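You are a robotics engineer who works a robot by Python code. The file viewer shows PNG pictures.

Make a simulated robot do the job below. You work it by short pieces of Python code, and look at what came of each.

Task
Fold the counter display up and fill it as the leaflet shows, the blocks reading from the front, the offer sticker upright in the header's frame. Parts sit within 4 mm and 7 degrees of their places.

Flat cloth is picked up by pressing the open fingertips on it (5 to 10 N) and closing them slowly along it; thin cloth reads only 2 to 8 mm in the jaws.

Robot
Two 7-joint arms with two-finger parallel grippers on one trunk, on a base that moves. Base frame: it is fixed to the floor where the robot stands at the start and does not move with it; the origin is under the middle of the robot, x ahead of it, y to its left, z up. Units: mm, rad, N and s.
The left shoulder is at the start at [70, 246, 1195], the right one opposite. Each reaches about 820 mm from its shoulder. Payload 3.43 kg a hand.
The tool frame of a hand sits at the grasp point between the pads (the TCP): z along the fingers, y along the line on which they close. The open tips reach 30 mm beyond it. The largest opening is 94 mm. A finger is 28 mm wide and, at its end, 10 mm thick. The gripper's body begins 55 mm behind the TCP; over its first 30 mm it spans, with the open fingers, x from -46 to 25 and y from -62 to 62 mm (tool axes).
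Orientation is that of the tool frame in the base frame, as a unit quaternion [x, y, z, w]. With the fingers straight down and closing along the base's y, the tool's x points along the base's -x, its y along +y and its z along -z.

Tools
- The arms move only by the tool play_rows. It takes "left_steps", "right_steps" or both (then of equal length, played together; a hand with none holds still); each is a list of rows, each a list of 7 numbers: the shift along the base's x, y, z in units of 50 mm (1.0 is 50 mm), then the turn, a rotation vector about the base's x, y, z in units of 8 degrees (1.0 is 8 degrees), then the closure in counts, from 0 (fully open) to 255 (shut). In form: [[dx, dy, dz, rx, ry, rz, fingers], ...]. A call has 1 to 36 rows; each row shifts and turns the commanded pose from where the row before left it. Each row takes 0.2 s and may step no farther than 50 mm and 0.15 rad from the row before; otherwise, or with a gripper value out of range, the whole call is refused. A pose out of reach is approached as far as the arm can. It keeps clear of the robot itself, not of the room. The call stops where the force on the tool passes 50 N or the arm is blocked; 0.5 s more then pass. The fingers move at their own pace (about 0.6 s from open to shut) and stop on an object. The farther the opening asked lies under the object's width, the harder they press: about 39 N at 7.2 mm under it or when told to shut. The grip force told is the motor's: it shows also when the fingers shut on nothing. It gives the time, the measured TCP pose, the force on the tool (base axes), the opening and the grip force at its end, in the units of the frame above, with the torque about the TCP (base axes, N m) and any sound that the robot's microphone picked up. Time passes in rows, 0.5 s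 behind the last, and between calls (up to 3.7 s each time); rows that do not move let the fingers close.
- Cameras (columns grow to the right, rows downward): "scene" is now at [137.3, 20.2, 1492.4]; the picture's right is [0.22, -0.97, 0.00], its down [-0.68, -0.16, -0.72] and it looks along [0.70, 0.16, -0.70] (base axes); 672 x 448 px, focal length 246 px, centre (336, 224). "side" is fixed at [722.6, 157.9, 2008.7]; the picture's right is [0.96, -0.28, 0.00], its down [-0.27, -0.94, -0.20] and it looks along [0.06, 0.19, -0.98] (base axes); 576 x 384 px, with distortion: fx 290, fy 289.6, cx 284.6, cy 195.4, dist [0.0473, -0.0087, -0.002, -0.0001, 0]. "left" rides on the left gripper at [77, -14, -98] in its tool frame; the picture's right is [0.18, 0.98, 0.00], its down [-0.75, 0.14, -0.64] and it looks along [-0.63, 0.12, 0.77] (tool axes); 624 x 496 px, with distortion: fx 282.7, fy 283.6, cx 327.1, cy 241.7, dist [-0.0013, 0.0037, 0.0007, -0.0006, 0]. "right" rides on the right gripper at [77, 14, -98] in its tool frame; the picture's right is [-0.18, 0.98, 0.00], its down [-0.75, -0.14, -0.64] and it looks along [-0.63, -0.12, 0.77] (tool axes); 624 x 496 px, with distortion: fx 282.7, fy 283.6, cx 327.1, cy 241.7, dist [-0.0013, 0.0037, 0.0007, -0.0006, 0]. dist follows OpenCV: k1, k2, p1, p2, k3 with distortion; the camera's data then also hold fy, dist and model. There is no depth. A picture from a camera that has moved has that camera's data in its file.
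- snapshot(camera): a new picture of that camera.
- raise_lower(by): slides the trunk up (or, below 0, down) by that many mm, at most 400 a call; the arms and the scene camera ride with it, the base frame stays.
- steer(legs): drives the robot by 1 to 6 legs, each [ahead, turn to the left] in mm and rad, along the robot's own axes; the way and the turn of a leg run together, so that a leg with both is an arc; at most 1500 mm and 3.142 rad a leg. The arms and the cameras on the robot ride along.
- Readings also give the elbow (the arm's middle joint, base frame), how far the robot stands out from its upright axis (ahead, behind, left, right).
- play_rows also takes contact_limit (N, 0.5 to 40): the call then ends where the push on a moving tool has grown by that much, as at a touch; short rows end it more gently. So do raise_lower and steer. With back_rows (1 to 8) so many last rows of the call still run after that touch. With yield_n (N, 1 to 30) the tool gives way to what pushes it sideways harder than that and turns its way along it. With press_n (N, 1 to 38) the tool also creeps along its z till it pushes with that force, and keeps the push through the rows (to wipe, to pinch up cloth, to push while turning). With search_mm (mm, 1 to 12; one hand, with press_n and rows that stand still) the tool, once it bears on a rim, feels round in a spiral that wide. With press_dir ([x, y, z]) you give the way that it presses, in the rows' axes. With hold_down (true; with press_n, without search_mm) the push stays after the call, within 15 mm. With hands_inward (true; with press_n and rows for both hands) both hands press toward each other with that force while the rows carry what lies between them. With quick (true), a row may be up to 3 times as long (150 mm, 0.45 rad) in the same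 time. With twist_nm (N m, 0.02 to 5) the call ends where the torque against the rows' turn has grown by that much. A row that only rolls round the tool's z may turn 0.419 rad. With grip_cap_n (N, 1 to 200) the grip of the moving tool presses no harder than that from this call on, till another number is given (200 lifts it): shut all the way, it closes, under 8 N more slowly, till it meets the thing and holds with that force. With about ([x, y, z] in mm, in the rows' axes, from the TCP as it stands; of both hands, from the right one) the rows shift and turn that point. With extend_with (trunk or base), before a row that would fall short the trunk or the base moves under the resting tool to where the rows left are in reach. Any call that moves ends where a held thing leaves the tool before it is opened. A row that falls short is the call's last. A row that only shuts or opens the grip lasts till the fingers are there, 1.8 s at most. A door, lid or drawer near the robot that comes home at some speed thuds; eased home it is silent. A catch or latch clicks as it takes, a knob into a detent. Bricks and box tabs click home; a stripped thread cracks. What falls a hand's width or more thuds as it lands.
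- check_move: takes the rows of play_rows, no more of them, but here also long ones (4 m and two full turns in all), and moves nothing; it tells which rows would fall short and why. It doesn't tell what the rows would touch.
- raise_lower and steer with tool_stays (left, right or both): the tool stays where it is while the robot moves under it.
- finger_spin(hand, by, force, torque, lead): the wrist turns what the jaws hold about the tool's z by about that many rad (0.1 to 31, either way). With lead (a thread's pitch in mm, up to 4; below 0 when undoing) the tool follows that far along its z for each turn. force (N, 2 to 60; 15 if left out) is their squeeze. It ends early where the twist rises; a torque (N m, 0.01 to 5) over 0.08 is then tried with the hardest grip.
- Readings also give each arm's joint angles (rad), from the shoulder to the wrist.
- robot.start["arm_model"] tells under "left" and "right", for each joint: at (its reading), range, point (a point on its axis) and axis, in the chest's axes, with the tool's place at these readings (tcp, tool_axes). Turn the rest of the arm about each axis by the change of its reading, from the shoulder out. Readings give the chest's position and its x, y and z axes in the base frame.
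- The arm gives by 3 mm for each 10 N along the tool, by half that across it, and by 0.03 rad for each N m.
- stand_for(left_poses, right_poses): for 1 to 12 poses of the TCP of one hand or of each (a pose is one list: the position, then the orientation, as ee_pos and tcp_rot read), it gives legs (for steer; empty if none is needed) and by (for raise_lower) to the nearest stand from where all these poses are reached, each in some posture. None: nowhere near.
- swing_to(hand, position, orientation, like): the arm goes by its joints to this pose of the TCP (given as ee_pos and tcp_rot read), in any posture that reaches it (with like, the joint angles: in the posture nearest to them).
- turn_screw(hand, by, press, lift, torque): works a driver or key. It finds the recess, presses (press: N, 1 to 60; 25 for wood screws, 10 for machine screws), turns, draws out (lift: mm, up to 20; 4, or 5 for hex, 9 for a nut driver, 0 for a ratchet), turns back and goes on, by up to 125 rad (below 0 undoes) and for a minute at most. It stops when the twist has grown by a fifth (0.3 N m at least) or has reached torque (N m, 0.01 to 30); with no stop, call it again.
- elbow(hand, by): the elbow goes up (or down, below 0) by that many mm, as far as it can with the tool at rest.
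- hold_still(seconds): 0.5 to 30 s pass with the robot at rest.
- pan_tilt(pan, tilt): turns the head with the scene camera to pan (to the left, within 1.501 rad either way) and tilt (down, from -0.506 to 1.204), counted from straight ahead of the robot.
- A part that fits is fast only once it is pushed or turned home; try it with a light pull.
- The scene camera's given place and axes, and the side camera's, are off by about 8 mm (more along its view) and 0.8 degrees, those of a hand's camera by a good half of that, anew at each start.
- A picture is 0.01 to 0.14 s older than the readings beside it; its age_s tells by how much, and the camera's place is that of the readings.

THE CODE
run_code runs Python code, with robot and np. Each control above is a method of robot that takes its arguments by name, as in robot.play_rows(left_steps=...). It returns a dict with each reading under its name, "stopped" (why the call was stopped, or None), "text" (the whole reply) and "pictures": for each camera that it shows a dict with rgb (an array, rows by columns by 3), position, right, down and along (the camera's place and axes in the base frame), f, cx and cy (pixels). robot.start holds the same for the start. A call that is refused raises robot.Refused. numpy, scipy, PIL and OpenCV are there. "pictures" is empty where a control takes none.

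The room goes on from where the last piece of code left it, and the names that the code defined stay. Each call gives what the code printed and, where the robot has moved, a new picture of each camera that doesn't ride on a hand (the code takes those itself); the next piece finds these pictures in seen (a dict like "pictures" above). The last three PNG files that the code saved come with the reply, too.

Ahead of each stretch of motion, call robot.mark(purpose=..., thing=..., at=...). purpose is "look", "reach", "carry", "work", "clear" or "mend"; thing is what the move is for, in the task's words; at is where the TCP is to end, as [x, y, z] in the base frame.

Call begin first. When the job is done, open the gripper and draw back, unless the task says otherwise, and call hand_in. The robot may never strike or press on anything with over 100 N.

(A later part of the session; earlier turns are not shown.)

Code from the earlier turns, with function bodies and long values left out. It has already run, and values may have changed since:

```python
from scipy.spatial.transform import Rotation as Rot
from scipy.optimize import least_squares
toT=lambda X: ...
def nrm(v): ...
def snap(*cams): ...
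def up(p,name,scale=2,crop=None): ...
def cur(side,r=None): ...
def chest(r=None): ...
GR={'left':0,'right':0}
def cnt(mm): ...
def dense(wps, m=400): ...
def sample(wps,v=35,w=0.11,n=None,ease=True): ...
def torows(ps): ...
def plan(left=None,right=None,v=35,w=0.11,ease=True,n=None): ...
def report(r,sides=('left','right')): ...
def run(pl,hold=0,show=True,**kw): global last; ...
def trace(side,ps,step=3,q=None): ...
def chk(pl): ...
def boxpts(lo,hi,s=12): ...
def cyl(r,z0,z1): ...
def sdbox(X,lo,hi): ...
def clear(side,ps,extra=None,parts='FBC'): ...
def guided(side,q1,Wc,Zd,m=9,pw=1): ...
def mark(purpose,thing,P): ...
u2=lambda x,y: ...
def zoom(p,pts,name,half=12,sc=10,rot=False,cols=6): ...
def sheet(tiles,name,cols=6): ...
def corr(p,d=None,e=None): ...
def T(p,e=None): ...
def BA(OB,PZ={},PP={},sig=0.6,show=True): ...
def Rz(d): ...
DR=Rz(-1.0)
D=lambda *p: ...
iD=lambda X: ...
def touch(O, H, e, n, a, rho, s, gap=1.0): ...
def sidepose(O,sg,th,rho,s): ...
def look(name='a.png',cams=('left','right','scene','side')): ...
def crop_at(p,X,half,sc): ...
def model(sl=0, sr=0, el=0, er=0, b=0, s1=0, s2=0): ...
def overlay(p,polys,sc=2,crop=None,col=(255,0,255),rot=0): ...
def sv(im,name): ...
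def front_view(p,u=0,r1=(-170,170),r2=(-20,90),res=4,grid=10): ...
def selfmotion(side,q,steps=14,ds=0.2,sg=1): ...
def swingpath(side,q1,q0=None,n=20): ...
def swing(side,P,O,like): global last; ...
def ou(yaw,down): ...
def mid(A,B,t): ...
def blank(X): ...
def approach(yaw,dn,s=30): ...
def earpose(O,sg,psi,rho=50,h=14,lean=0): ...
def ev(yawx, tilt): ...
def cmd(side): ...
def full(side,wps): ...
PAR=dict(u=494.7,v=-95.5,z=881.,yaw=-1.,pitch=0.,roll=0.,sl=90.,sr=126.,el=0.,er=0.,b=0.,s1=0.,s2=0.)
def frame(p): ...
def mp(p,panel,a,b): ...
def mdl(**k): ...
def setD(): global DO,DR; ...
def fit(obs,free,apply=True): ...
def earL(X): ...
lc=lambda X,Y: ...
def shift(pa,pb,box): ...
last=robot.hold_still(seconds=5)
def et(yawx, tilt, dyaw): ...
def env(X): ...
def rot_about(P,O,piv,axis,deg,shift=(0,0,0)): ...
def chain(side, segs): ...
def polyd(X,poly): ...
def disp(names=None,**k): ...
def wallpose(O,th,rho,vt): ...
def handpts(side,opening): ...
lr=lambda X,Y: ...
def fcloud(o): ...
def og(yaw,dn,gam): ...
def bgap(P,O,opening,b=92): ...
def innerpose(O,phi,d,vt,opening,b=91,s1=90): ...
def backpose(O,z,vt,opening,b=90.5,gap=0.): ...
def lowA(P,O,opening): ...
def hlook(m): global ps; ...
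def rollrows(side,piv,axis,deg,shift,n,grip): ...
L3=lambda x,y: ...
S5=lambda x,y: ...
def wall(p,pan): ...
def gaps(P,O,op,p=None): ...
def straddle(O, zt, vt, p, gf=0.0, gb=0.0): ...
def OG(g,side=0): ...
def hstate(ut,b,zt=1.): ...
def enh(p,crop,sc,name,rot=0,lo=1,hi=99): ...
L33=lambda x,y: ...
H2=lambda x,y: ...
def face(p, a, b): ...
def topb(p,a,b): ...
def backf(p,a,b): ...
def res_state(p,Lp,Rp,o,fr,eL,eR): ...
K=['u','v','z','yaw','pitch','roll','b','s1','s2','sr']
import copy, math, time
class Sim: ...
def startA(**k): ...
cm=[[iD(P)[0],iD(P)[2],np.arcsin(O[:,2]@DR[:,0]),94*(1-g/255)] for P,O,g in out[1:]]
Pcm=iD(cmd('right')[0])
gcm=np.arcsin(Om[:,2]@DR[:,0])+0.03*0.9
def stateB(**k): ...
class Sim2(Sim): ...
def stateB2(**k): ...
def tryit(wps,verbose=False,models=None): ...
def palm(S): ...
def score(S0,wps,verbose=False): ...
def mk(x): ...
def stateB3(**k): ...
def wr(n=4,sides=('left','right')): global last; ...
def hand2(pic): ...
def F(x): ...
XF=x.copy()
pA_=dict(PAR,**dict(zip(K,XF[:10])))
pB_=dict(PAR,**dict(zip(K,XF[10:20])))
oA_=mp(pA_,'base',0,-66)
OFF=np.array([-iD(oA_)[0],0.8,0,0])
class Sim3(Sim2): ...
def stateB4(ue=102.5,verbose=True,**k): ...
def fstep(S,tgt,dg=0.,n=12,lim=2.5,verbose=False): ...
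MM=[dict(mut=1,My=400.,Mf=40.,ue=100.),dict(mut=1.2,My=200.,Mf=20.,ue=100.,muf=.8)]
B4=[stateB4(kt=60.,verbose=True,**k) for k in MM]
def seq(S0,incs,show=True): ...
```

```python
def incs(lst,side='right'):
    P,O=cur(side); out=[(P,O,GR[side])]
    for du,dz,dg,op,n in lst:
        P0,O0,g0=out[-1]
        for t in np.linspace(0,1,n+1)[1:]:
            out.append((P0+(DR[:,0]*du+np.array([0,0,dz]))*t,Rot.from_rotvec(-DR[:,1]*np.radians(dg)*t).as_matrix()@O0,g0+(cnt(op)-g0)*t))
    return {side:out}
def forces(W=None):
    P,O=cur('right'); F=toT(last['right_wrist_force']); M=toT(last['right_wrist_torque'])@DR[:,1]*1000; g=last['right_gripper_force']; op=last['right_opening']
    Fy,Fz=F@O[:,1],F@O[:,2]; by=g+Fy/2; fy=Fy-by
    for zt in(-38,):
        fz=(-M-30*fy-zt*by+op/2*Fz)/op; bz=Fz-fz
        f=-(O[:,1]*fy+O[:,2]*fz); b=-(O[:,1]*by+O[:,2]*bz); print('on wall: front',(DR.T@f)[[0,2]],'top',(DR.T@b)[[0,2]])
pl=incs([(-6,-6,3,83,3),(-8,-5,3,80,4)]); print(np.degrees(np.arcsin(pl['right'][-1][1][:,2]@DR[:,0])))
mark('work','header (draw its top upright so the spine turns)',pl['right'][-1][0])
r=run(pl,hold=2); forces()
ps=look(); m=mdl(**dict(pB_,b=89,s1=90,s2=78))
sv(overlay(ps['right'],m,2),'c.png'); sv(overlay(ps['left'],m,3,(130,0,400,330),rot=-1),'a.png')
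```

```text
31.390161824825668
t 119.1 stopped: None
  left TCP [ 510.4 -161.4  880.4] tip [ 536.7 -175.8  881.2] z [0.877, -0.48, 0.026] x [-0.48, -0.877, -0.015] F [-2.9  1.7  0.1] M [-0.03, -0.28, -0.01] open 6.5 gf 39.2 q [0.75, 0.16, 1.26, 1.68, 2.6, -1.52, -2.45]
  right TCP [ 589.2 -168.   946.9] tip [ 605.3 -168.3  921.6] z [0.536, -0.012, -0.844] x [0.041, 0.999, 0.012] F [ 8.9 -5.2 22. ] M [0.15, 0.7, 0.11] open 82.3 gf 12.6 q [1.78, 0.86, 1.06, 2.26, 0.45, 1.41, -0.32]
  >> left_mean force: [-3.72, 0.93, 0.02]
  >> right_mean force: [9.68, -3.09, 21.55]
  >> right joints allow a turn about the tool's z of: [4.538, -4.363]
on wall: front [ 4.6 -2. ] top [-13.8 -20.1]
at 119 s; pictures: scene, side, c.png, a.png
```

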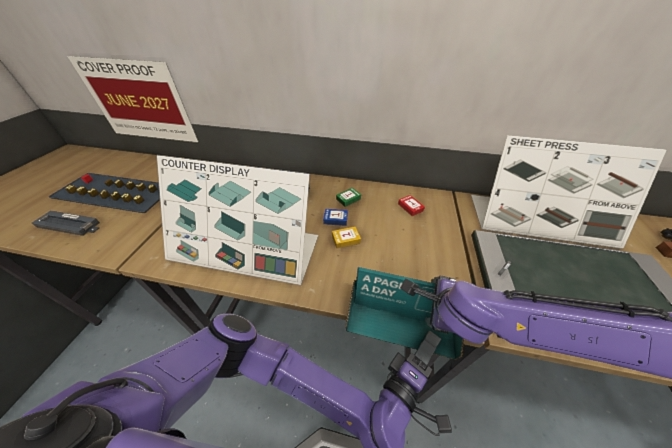

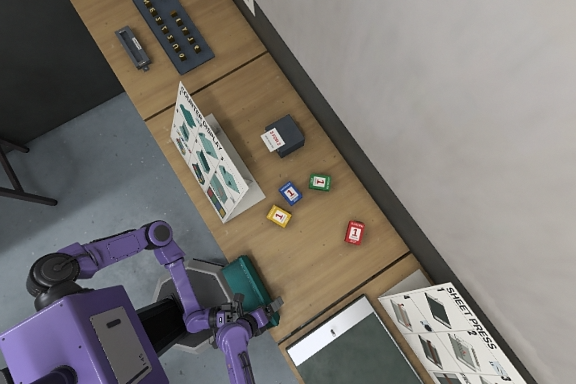

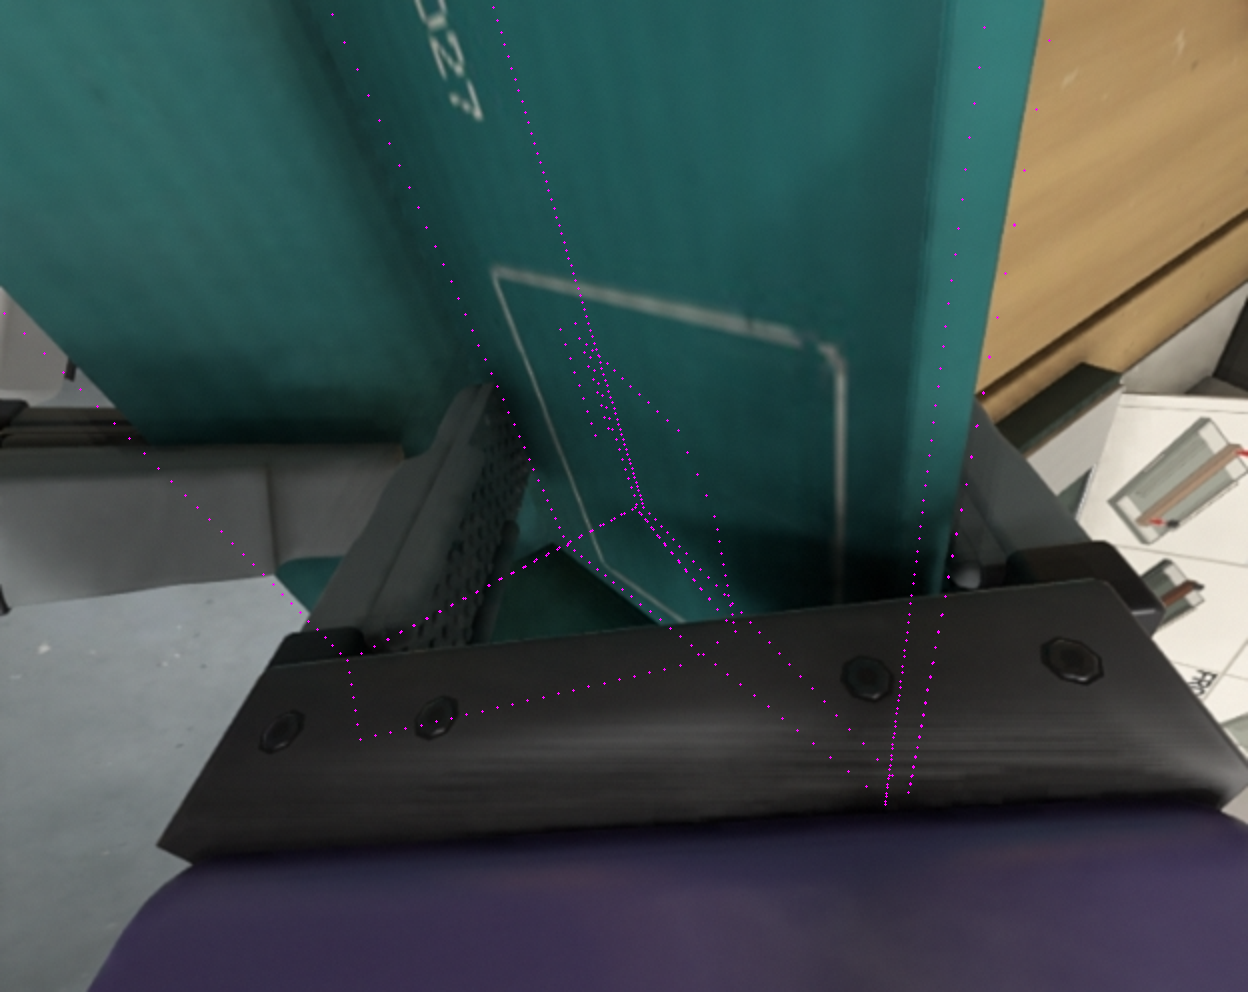

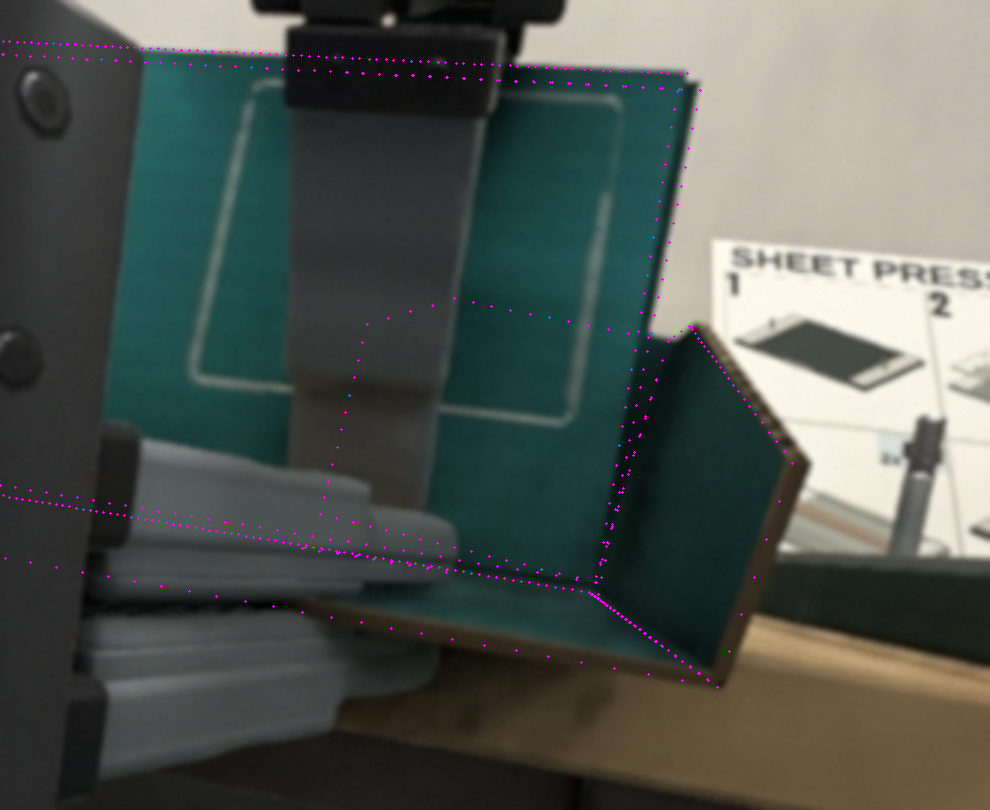

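```python
EL,ER,FR=XF[24:30].copy(),XF[30:36].copy(),XF[20:24].copy()
def fitstate(o,p0,Lp=None,Rp=None,touch=(0,1)):
    Lp=Lp or ps['left']; Rp=Rp or ps['right']
    def cons(p):
        (P,O),op=hand2(Rp); f=P+O@[0,-op/2,29.5]; H=face(p,0,0); e=nrm(face(p,100,0)-H); n=np.cross(frame(p)[1][:,1],e); n*=np.sign(n[0]); t=backf(p,117.5,-65)
        return np.array([(f-H)@n,(t-P)@O[:,1]-(op/2-1.5)]),(f-H)@e,(t-P)@O[:,2],(mp(p,'s2',0,-65)-P)@O[:,2]
    def G(x):
        p=dict(PAR,**dict(zip(K,x))); return np.r_[res_state(p,Lp,Rp,o,FR,EL,ER),cons(p)[0]*touch*.7,x[5]/.5]
    s=least_squares(G,[p0[k] for k in K]); p=dict(PAR,**dict(zip(K,s.x))); o_,Rm=frame(p)
    print('rms %.2f'%np.sqrt((s.fun**2).mean()),dict(zip(K,s.x.round(1).tolist()))); print('hinge, edge, tab',[(Rm.T@(mp(p,'s2',a,0)-o_)).round(1)[[0,2]] for a in (0,115.5,118.5)],'contacts,a,ztop,zs2',cons(p)); return p
oC=dict(rLB=(495,270),rLT=(841,349),rRB=(602,565),rtop=(839,595),rs2=[(947,10),(905,500)],rb=[(1043,2),(950,560)],rbot=[(310,20),(372,165)],rfront=[(2,288),(147,443),(278,577),(310,613)],lTL=(254,81),lTR=(623,99),lBL=(190,379),lBR=(571,424),lbr=(592,580),ltr=(699,83),lc=(716,673),lf=(330,600),ls=(797,455))
pC_=fitstate(oC,dict(pB_,b=89,s1=90,s2=78))
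W=wr(2); np.set_printoptions(precision=2,suppress=True); print(W); np.set_printoptions(precision=1,suppress=True)
enh(ps['left'],(260,50,370,240),7,'a.png',rot=-1,hi=70); enh(ps['left'],(140,70,280,170),8,'b.png',rot=-1,hi=50)
```

```text
rms 1.20 {'u': 499.3, 'v': -98.4, 'z': 878.7, 'yaw': -1.2, 'pitch': 2.6, 'roll': -0.2, 'b': 89.1, 's1': 102.1, 's2': 63.5, 'sr': 83.1}
hinge, edge, tab [array([101.5, 116.1]), array([70.9,  4.7]), array([70.1,  1.8])] contacts,a,ztop,zs2 (array([-0. , -0.1]), np.float64(102.38165176839969), np.float64(-39.299512131368324), np.float64(-42.038020541556804))
{'left': array([[-3.15,  1.87, -0.05, -0.02, -0.29,  0.01, 39.1 ,  6.5 ],
       [-3.79,  2.43, -0.17, -0.03, -0.29, -0.03, 38.6 ,  6.5 ]]), 'right': array([[ 8.01, -5.49, 21.19,  0.09,  0.73,  0.1 , 12.6 , 82.3 ],
       [ 7.74, -5.  , 20.82,  0.1 ,  0.74,  0.08, 12.6 , 82.1 ]])}
at 120 s; pictures: scene, side, a.png, b.png
```

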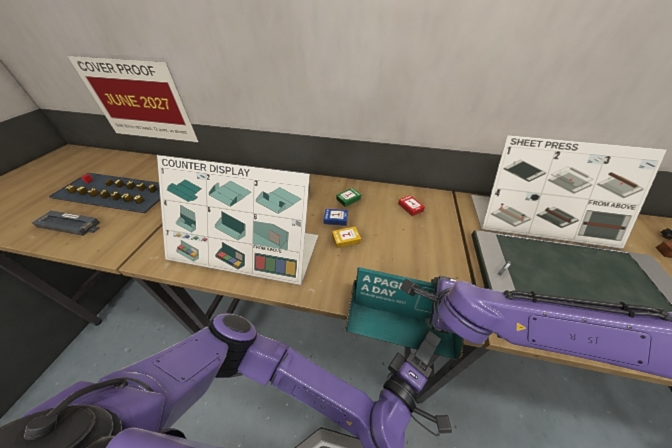

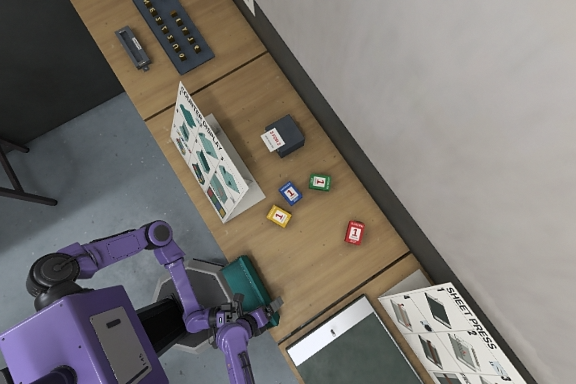

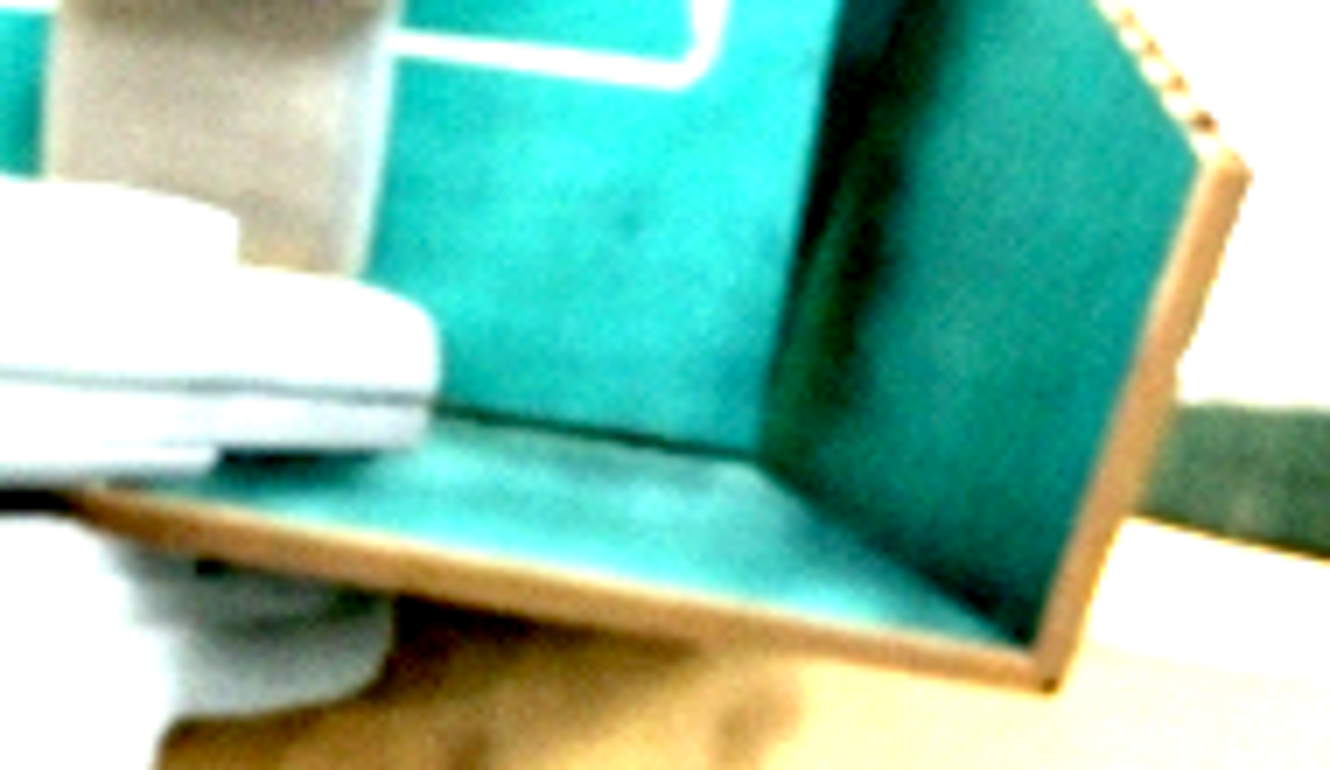

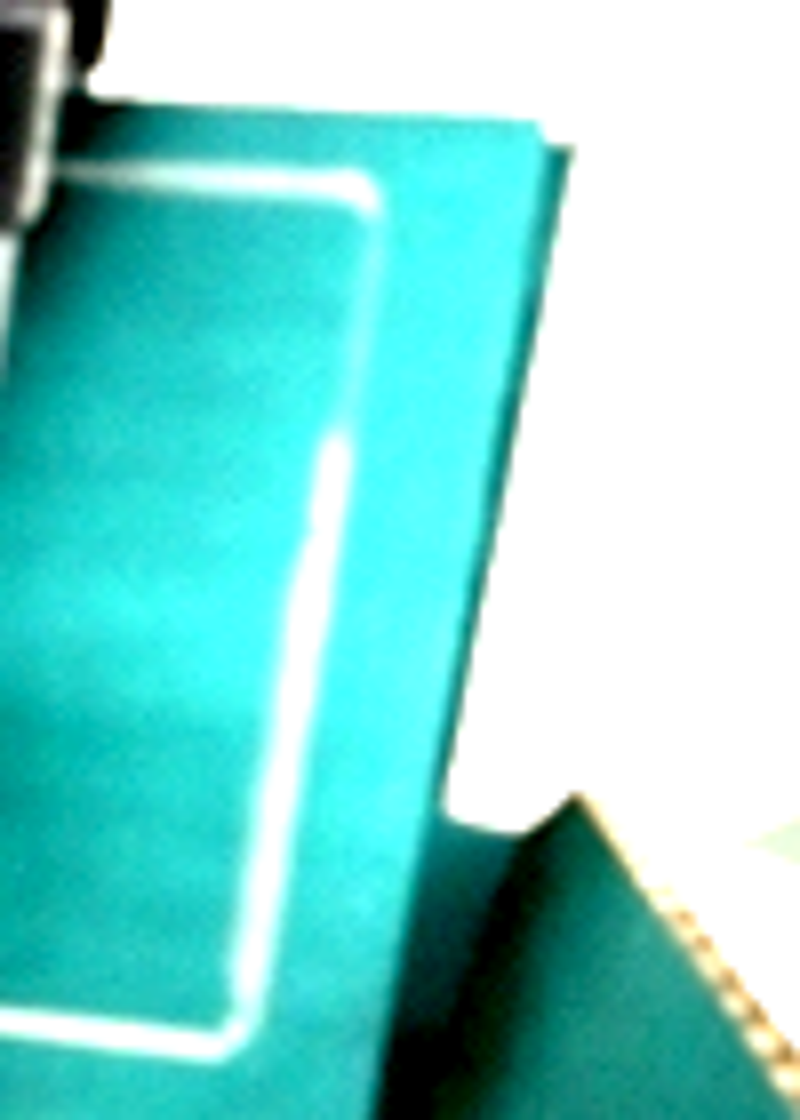

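```python
Pm,Om=cur('right'); oC_=mp(pC_,'base',0,-66); hx=(Pm-oC_)@DR[:,0]; hz=Pm[2]-880.4; gm=np.arcsin(Om[:,2]@DR[:,0]); print(hx,hz,np.degrees(gm),oC_)
def stateC(My=330.,el2=60.,mut=.2,ue=100.,**k):
    S=Sim3(mut=mut,My=My*47/el2,Mf=My*.08,el2=el2,kt=60.,**k); S.ue=ue; S.edge=47.
    kk=My/el2; M2=min(My,kk*63.5); M1=M2+2*My*.08-245
    S.rest=np.radians([89-47.,102-M1/kk,63.5-M2/kk]); S.init([0,-2.0,np.radians(2.4),*np.radians([89.1,101,64.3]),hx,hz,gm,82.2])
    S.fa=S.x[3:6]+np.array([-1,1,-1])*.012; S.left=np.array([11.,-1.6]); zt=np.array([np.sin(gm),-np.cos(gm)]); yt=np.array([np.cos(gm),np.sin(gm)])
    c=np.array([hx,hz])-yt*18*.15+zt*13.4*.3; S.N=[34,5,21,0,0,0,20,0]; S.anc[2]+=9.4/60
    for i in range(2): S.step(np.array([*c,gm+.735*.03,80.]))
    return S
MC=[dict(),dict(My=300.,el2=47.,mue=.8),dict(My=450.,el2=90.,mut=.25,mue=.8,muf=.6),dict(My=400.,el2=60.,mut=.35,mue=.8,muf=1.3)]
CS=[stateC(**k) for k in MC]
for S in CS: S.show('C')
for S in CS:
    print(); seq(S,[(5,1,1,73,5),(4,1,1,67,5),(4,1,1,62,5),(4,1,1,58,5),(4,1,0,56,5)])
```

```text
91.45821997811896 67.29999999999995 32.40142264419224 [ 497.9 -164.3  878.9]
C tab 69.6 z 0.8 b 90.1 s1 107 s2 58 pitch 1.4 X 0.0 tipz 18 op 82| Ntab 14 Nf 6/-2 Nb 12/-5 ear 0 stop 0 | F 1 11 M 0.53 grip 9
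C tab 69.6 z 0.8 b 90.1 s1 107 s2 58 pitch 1.4 X 0.0 tipz 18 op 82| Ntab 14 Nf 6/-2 Nb 13/-5 ear 0 stop 0 | F 2 11 M 0.54 grip 9
C tab 69.6 z 0.8 b 90.4 s1 105 s2 60 pitch 1.2 X 0.0 tipz 18 op 81| Ntab 13 Nf 6/-1 Nb 11/-5 ear 0 stop 0 | F 1 11 M 0.52 grip 8
C tab 69.6 z 0.8 b 90.3 s1 106 s2 59 pitch 1.3 X 0.0 tipz 18 op 82| Ntab 12 Nf 6/-1 Nb 12/-5 ear 0 stop 0 | F 1 11 M 0.53 grip 8

palm 13 tab 74.1 z 0.6 b 88.8 s1 106 s2 62 pitch 1.9 X 0.6 tipz 20 op 77| Ntab 24 Nf 16/-16 Nb 25/-12 ear 0 stop 0 | F -5 11 M 1.14 grip 24
palm 12 tab 82.1 z 0.5 b 88.8 s1 92 s2 79 pitch 1.6 X 0.6 tipz 22 op 72| Ntab 29 Nf 17/-17 Nb 26/-14 ear 0 stop 0 | F -5 12 M 1.15 grip 25
palm 11 tab 90.3 z 0.4 b 88.9 s1 84 s2 92 pitch 1.2 X 0.6 tipz 24 op 66| Ntab 34 Nf 16/-16 Nb 25/-14 ear 0 stop 0 | F -5 11 M 1.07 grip 24
palm 10 tab 97.3 z 0.4 b 89.4 s1 80 s2 99 pitch 0.6 X 1.2 tipz 27 op 62| Ntab 37 Nf 16/-16 Nb 21/-14 ear 2 stop 0 | F -8 9 M 0.95 grip 22
palm 8 tab 102.1 z -1.1 b 90.8 s1 90 s2 91 pitch 0.4 X 3.5 tipz 26 op 59| Ntab 4 Nf 15/-15 Nb 10/-10 ear 13 stop 3 | F -14 -2 M 0.61 grip 15

palm 13 tab 74.5 z 0.6 b 88.6 s1 106 s2 62 pitch 1.9 X 0.4 tipz 20 op 77| Ntab 24 Nf 16/-16 Nb 25/-12 ear 0 stop 0 | F -4 12 M 1.13 grip 23
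palm 12 tab 82.3 z 0.5 b 88.6 s1 93 s2 79 pitch 1.7 X 0.5 tipz 22 op 72| Ntab 30 Nf 17/-17 Nb 26/-14 ear 0 stop 0 | F -5 12 M 1.18 grip 25
palm 11 tab 90.3 z 0.4 b 88.6 s1 85 s2 91 pitch 1.3 X 0.5 tipz 24 op 67| Ntab 35 Nf 17/-17 Nb 26/-14 ear 0 stop 0 | F -5 11 M 1.11 grip 24
palm 10 tab 96.9 z 0.3 b 89.2 s1 80 s2 98 pitch 0.7 X 1.3 tipz 26 op 62| Ntab 40 Nf 17/-17 Nb 23/-15 ear 3 stop 0 | F -8 9 M 1.02 grip 23
palm 10 tab 98.6 z 0.3 b 89.6 s1 80 s2 100 pitch 0.3 X 3.5 tipz 27 op 61| Ntab 42 Nf 21/-21 Nb 20/-16 ear 9 stop 0 | F -15 4 M 1.04 grip 25

palm 13 tab 73.4 z 0.6 b 89.3 s1 105 s2 62 pitch 1.8 X 0.9 tipz 20 op 77| Ntab 24 Nf 18/-11 Nb 21/-8 ear 0 stop 0 | F -6 12 M 1.25 grip 20
palm 13 tab 78.5 z 0.4 b 88.8 s1 99 s2 71 pitch 2.1 X 1.7 tipz 23 op 72| Ntab 36 Nf 24/-14 Nb 26/-10 ear 0 stop 0 | F -9 13 M 1.64 grip 27
palm 12 tab 85.0 z 0.3 b 88.6 s1 91 s2 82 pitch 2.0 X 2.2 tipz 25 op 67| Ntab 44 Nf 26/-16 Nb 28/-11 ear 0 stop 0 | F -11 12 M 1.76 grip 29
palm 11 tab 91.9 z 0.2 b 88.7 s1 85 s2 91 pitch 1.6 X 2.7 tipz 26 op 63| Ntab 51 Nf 27/-16 Nb 27/-12 ear 0 stop 0 | F -12 11 M 1.71 grip 29
palm 11 tab 95.6 z 0.1 b 88.5 s1 84 s2 94 pitch 1.2 X 4.0 tipz 27 op 61| Ntab 53 Nf 28/-17 Nb 24/-11 ear 3 stop 0 | F -16 7 M 1.64 grip 28

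palm 13 tab 73.3 z 0.7 b 89.1 s1 105 s2 62 pitch 1.7 X 1.1 tipz 19 op 78| Ntab 18 Nf 17/-22 Nb 27/-15 ear 0 stop 0 | F -6 10 M 1.11 grip 27
palm 12 tab 80.2 z 0.6 b 88.9 s1 94 s2 77 pitch 1.7 X 1.4 tipz 22 op 73| Ntab 23 Nf 19/-25 Nb 30/-18 ear 0 stop 0 | F -7 10 M 1.23 grip 30
palm 11 tab 87.7 z 0.6 b 88.8 s1 85 s2 89 pitch 1.4 X 1.6 tipz 24 op 68| Ntab 27 Nf 20/-26 Nb 30/-19 ear 0 stop 0 | F -8 9 M 1.23 grip 31
palm 10 tab 95.0 z 0.5 b 88.7 s1 81 s2 97 pitch 1.1 X 1.8 tipz 26 op 64| Ntab 30 Nf 20/-26 Nb 29/-20 ear 0 stop 0 | F -9 8 M 1.17 grip 31
palm 10 tab 96.8 z 0.5 b 88.9 s1 80 s2 99 pitch 0.8 X 3.9 tipz 26 op 62| Ntab 30 Nf 24/-31 Nb 27/-21 ear 6 stop 0 | F -15 3 M 1.19 grip 32
at 120 s; pictures: none, as the robot has not moved
```

```python
pl=incs([(22,6,4,55,7)])
mark('work','header (squeeze the tabs into the slots)',pl['right'][-1][0])
r=run(pl,hold=2); forces()
ps=look(); m=mdl(**dict(pC_,b=89,s1=90,s2=91,u=pC_['u']+3,pitch=1,z=880))
sv(overlay(ps['right'],m,2),'c.png'); sv(overlay(ps['left'],m,3,(130,0,400,330),rot=-1),'a.png')
```

```text
t 122.4 stopped: None
  left TCP [ 510.  -159.9  879.3] tip [ 536.4 -174.2  879.9] z [0.879, -0.477, 0.019] x [-0.477, -0.879, -0.012] F [ 2.8  2.5 -1. ] M [-0.02, -0.09, 0.13] open 6.5 gf 38.9 q [0.75, 0.16, 1.26, 1.68, 2.61, -1.52, -2.45]
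  right TCP [ 600.6 -166.7  952.6] tip [ 617.  -166.8  927.4] z [0.545, -0.005, -0.838] x [0.025, 1.0, 0.01] F [-11.1  -2.8  19.8] M [0.09, 2.26, 0.23] open 57.2 gf 20.3 q [1.8, 0.85, 1.07, 2.23, 0.48, 1.38, -0.34]
  >> left_mean force: [2.47, 3.03, -0.02]
  >> right_mean force: [-14.59, -8.07, 19.21]
  >> right joints allow a turn about the tool's z of: [4.363, -4.363]
on wall: front [ 30.8 -11.7] top [-19.8  -8.2]
at 122 s; pictures: scene, side, c.png, a.png
```

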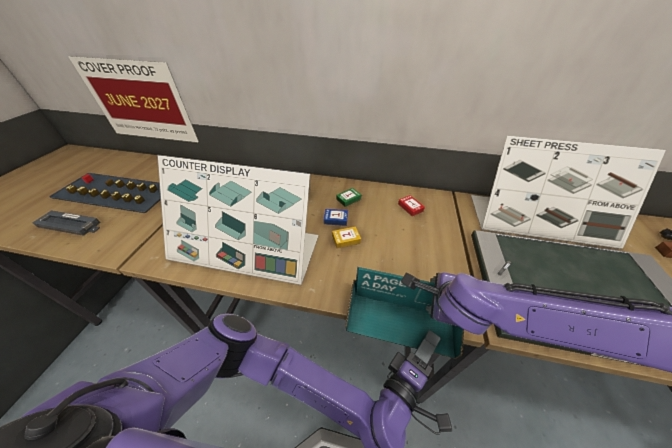

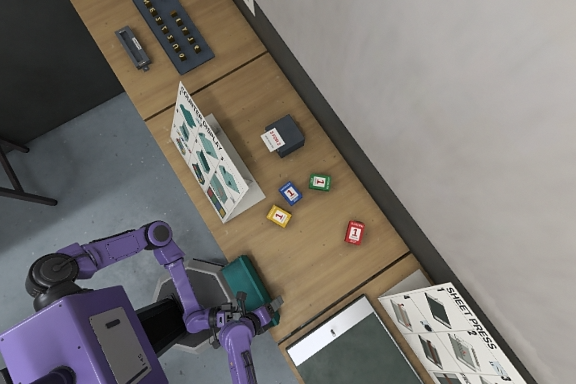

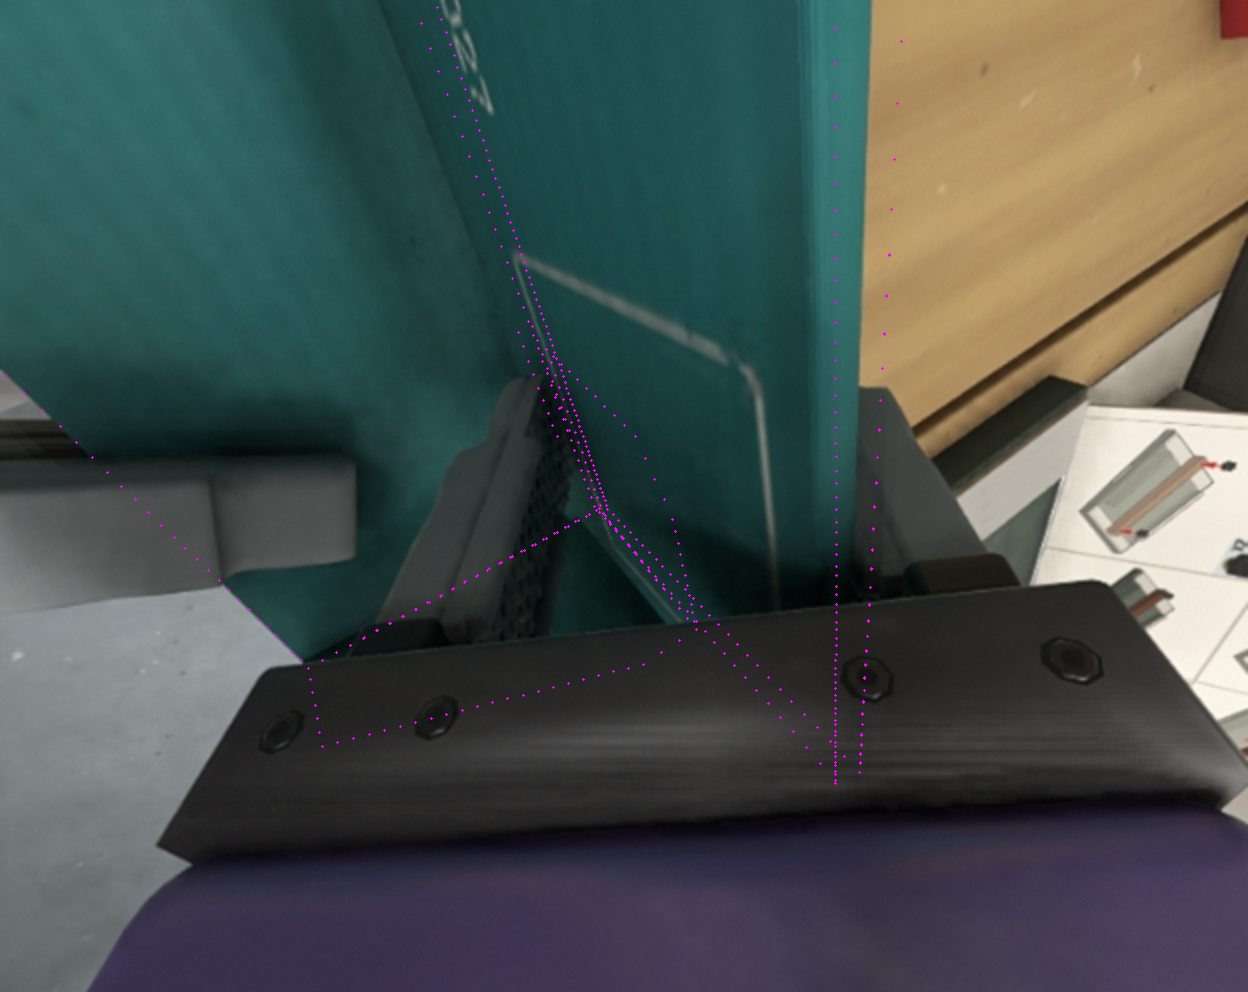

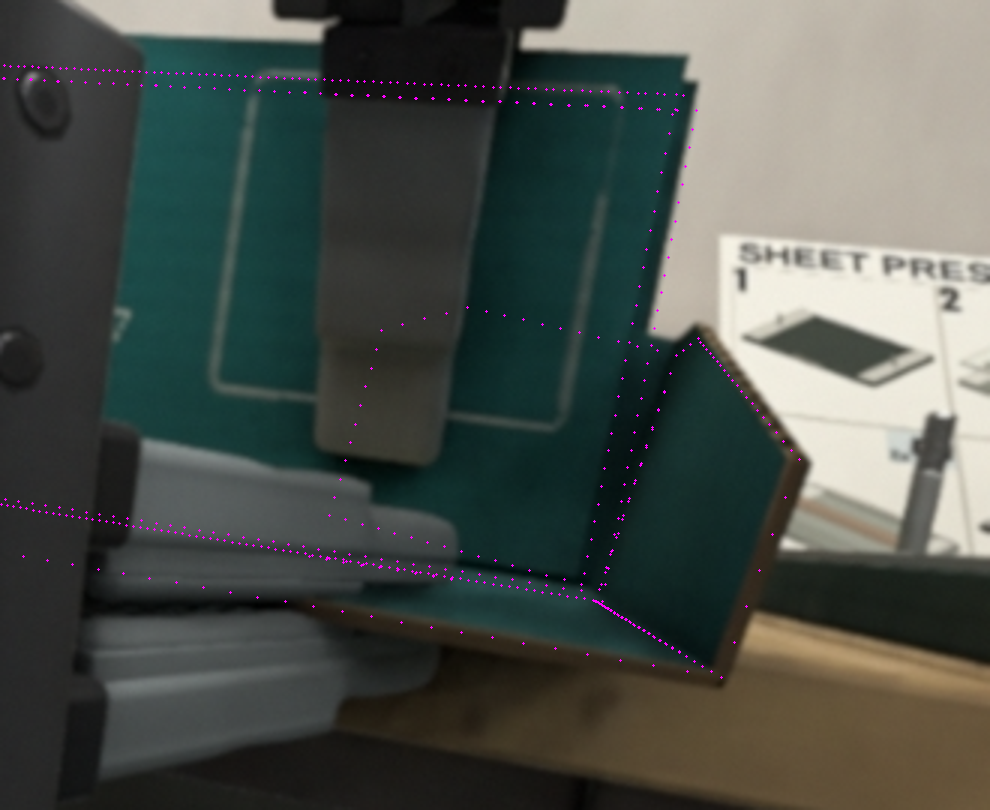

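```python
oD=dict(rLB=(516,256),rLT=(756,370),rRB=(613,548),rtop=(777,600),rs2=[(800,10),(815,400)],rb=[(872,2),(854,560)],rbot=[(381,10),(455,200)],rfront=[(2,373),(105,472),(222,580),(302,660)],lTL=(257,75),lTR=(623,91),lBL=(212,387),lBR=(561,429),lbr=(579,578),ltr=(698,82),lc=(716,673),lf=(330,600),ls=(797,455))
pD_=fitstate(oD,dict(pC_,b=89,s1=85,s2=90))
W=wr(2); np.set_printoptions(precision=2,suppress=True); print(W); np.set_printoptions(precision=1,suppress=True); forces()
ps=look()
enh(ps['left'],(260,50,370,240),7,'a.png',rot=-1,hi=70); enh(ps['left'],(135,70,280,260),6,'b.png',rot=-1,hi=60); enh(ps['right'],(140,0,340,320),4,'c.png')
```

```text
rms 0.82 {'u': 499.6, 'v': -97.6, 'z': 879.5, 'yaw': -1.0, 'pitch': 2.3, 'roll': -0.1, 'b': 89.6, 's1': 71.5, 's2': 106.6, 'sr': 84.6}
hinge, edge, tab [array([100.6, 119.8]), array([96. ,  4.4]), array([95.9,  1.4])] contacts,a,ztop,zs2 (array([-0.5,  0.5]), np.float64(91.03745652662909), np.float64(-40.19516301331663), np.float64(-46.03900309820272))
{'left': array([[ 2.55,  1.7 , -0.37, -0.04, -0.01,  0.17, 39.3 ,  6.5 ],
       [ 2.13,  2.2 ,  0.52, -0.01, -0.04,  0.14, 38.5 ,  6.5 ]]), 'right': array([[-11.26,  -2.84,  20.36,   0.27,   2.12,   0.24,  16.6 ,  58.2 ],
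       [ -9.67,  -2.97,  19.37,   0.2 ,   2.02,   0.17,  16.6 ,  58.2 ]])}
on wall: front [ 27.5 -13.2] top [-17.1  -6.3]
at 123 s; pictures: scene, side, a.png, b.png, c.png
```

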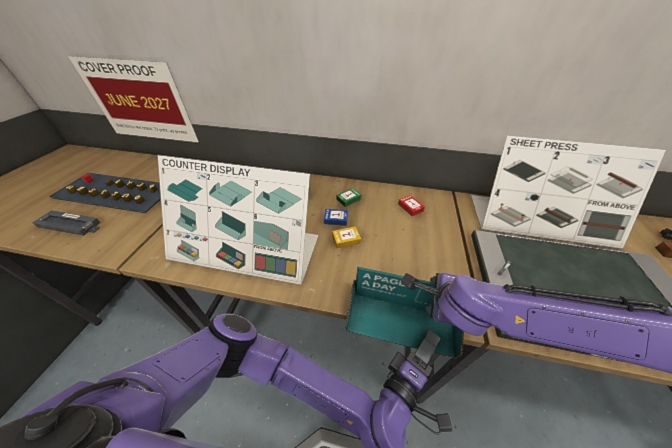

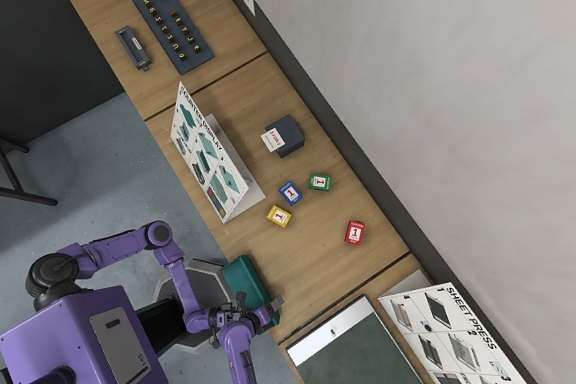

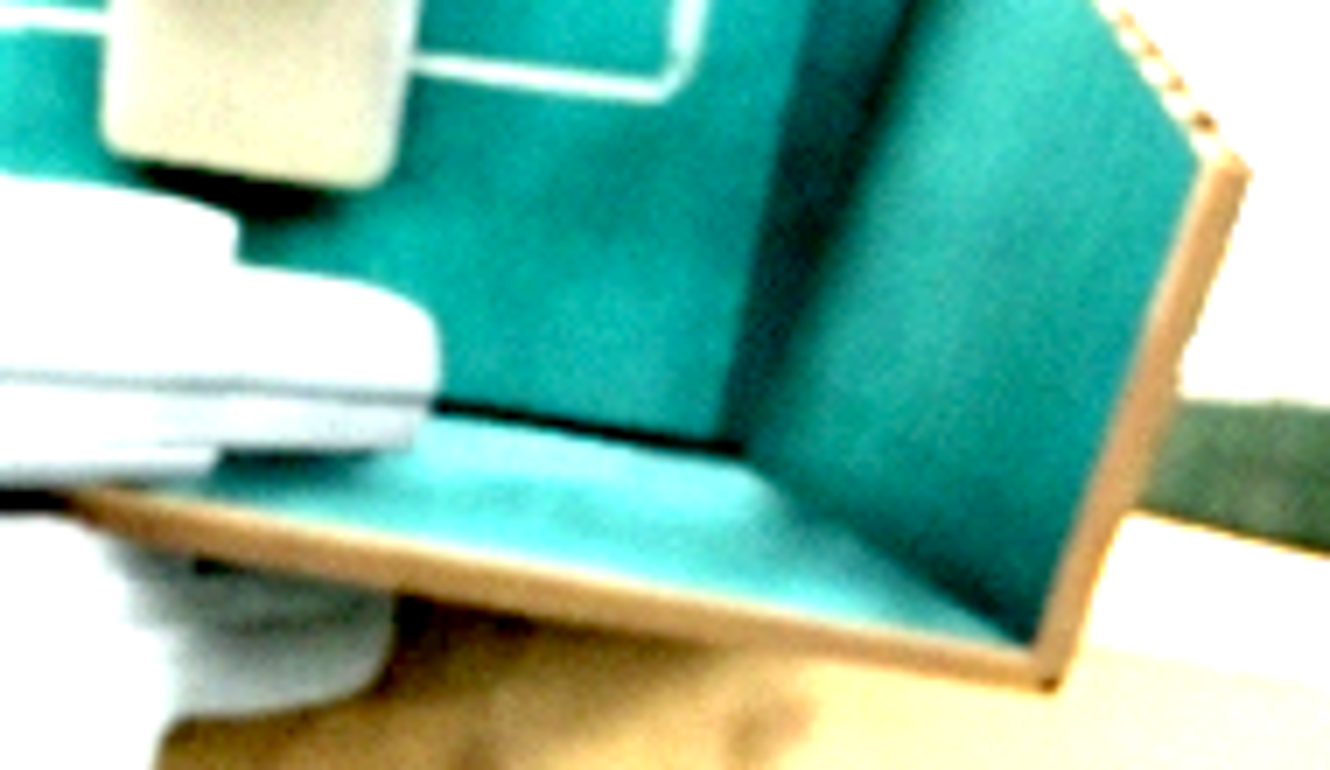

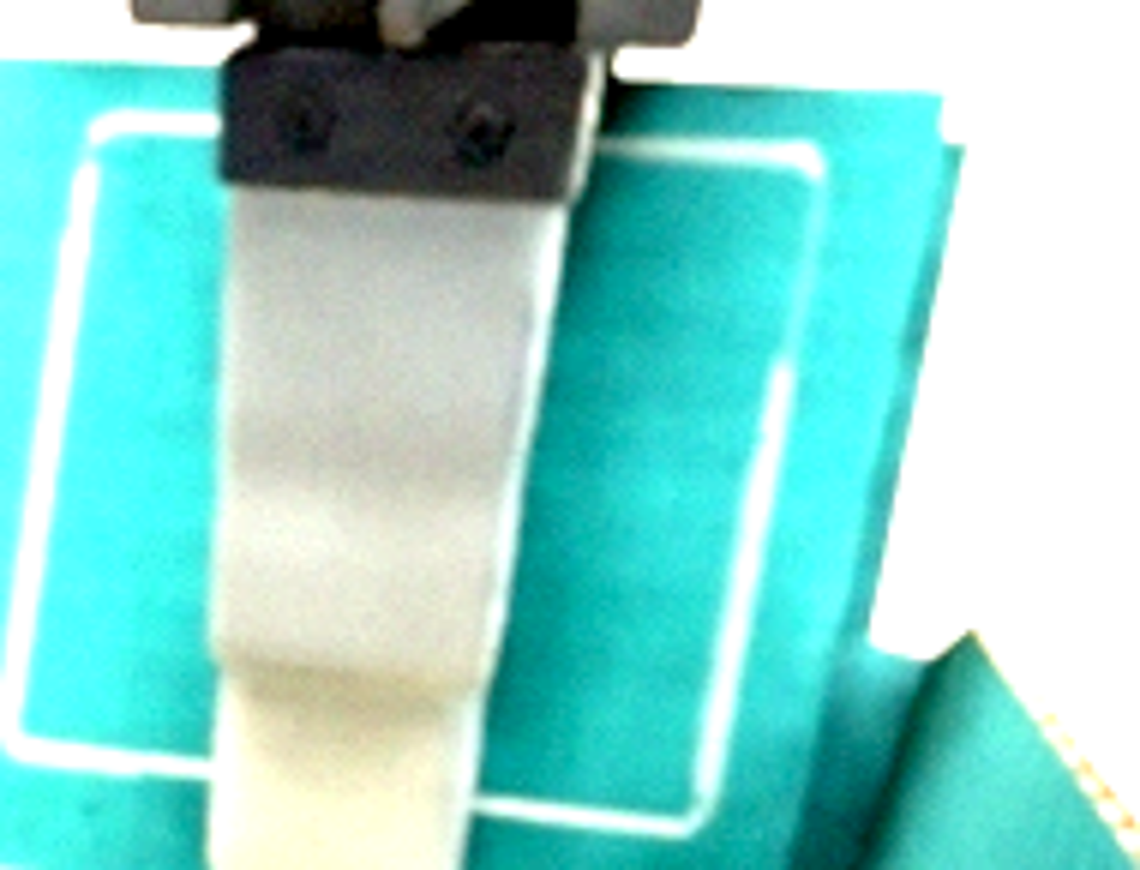

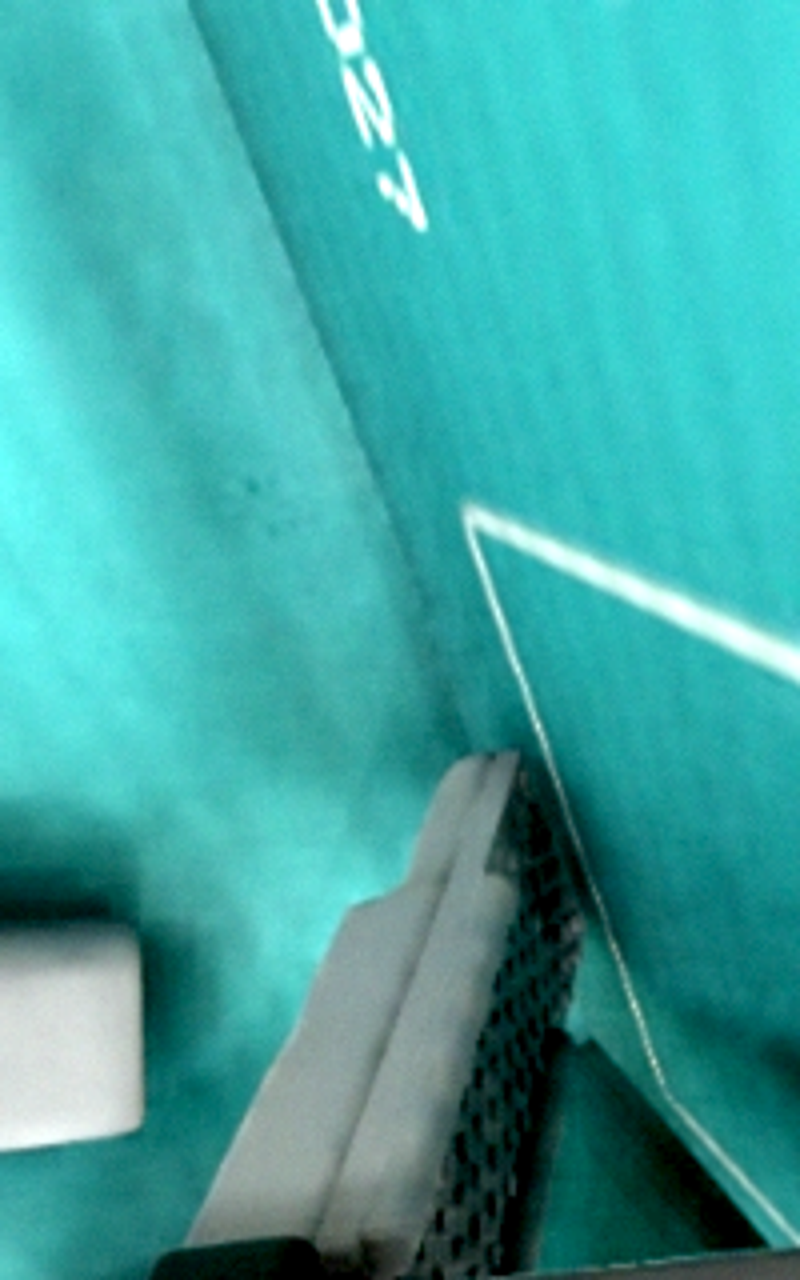

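```python
pl=incs([(6,3.5,0,47,2)])
mark('work','header (squeeze the tabs into the slots)',pl['right'][-1][0])
r=run(pl,hold=3); forces()
ps=look(); m=mdl(**dict(pD_,b=89.6,s1=90,s2=90))
sv(overlay(ps['right'],m,2),'c.png'); sv(overlay(ps['left'],m,3,(130,0,400,330),rot=-1),'a.png'); enh(ps['left'],(260,50,370,240),7,'b.png',rot=-1,hi=70)
```

```text
t 124.5 stopped: None
  left TCP [ 510.1 -159.8  879.8] tip [ 536.5 -174.1  880.3] z [0.879, -0.476, 0.016] x [-0.476, -0.879, -0.011] F [ 3.5  2.9 -0.2] M [-0.04, 0.11, 0.16] open 6.5 gf 38.8 q [0.75, 0.16, 1.27, 1.68, 2.62, -1.52, -2.45]
  right TCP [ 603.7 -165.   952.6] tip [ 620.1 -165.3  927.5] z [0.547, -0.008, -0.837] x [0.026, 1.0, 0.007] F [-16.9  -0.8  13.1] M [0.12, 2.12, 0.16] open 54.3 gf 33.6 q [1.8, 0.84, 1.07, 2.22, 0.48, 1.37, -0.35]
  >> left_mean force: [2.39, 2.92, 0.18]
  >> right_mean force: [-15.53, -5.49, 12.74]
  >> right joints allow a turn about the tool's z of: [4.363, -4.363]
on wall: front [35.3 13.8] top [-18.4 -26.9]
at 125 s; pictures: scene, side, c.png, a.png, b.png
```

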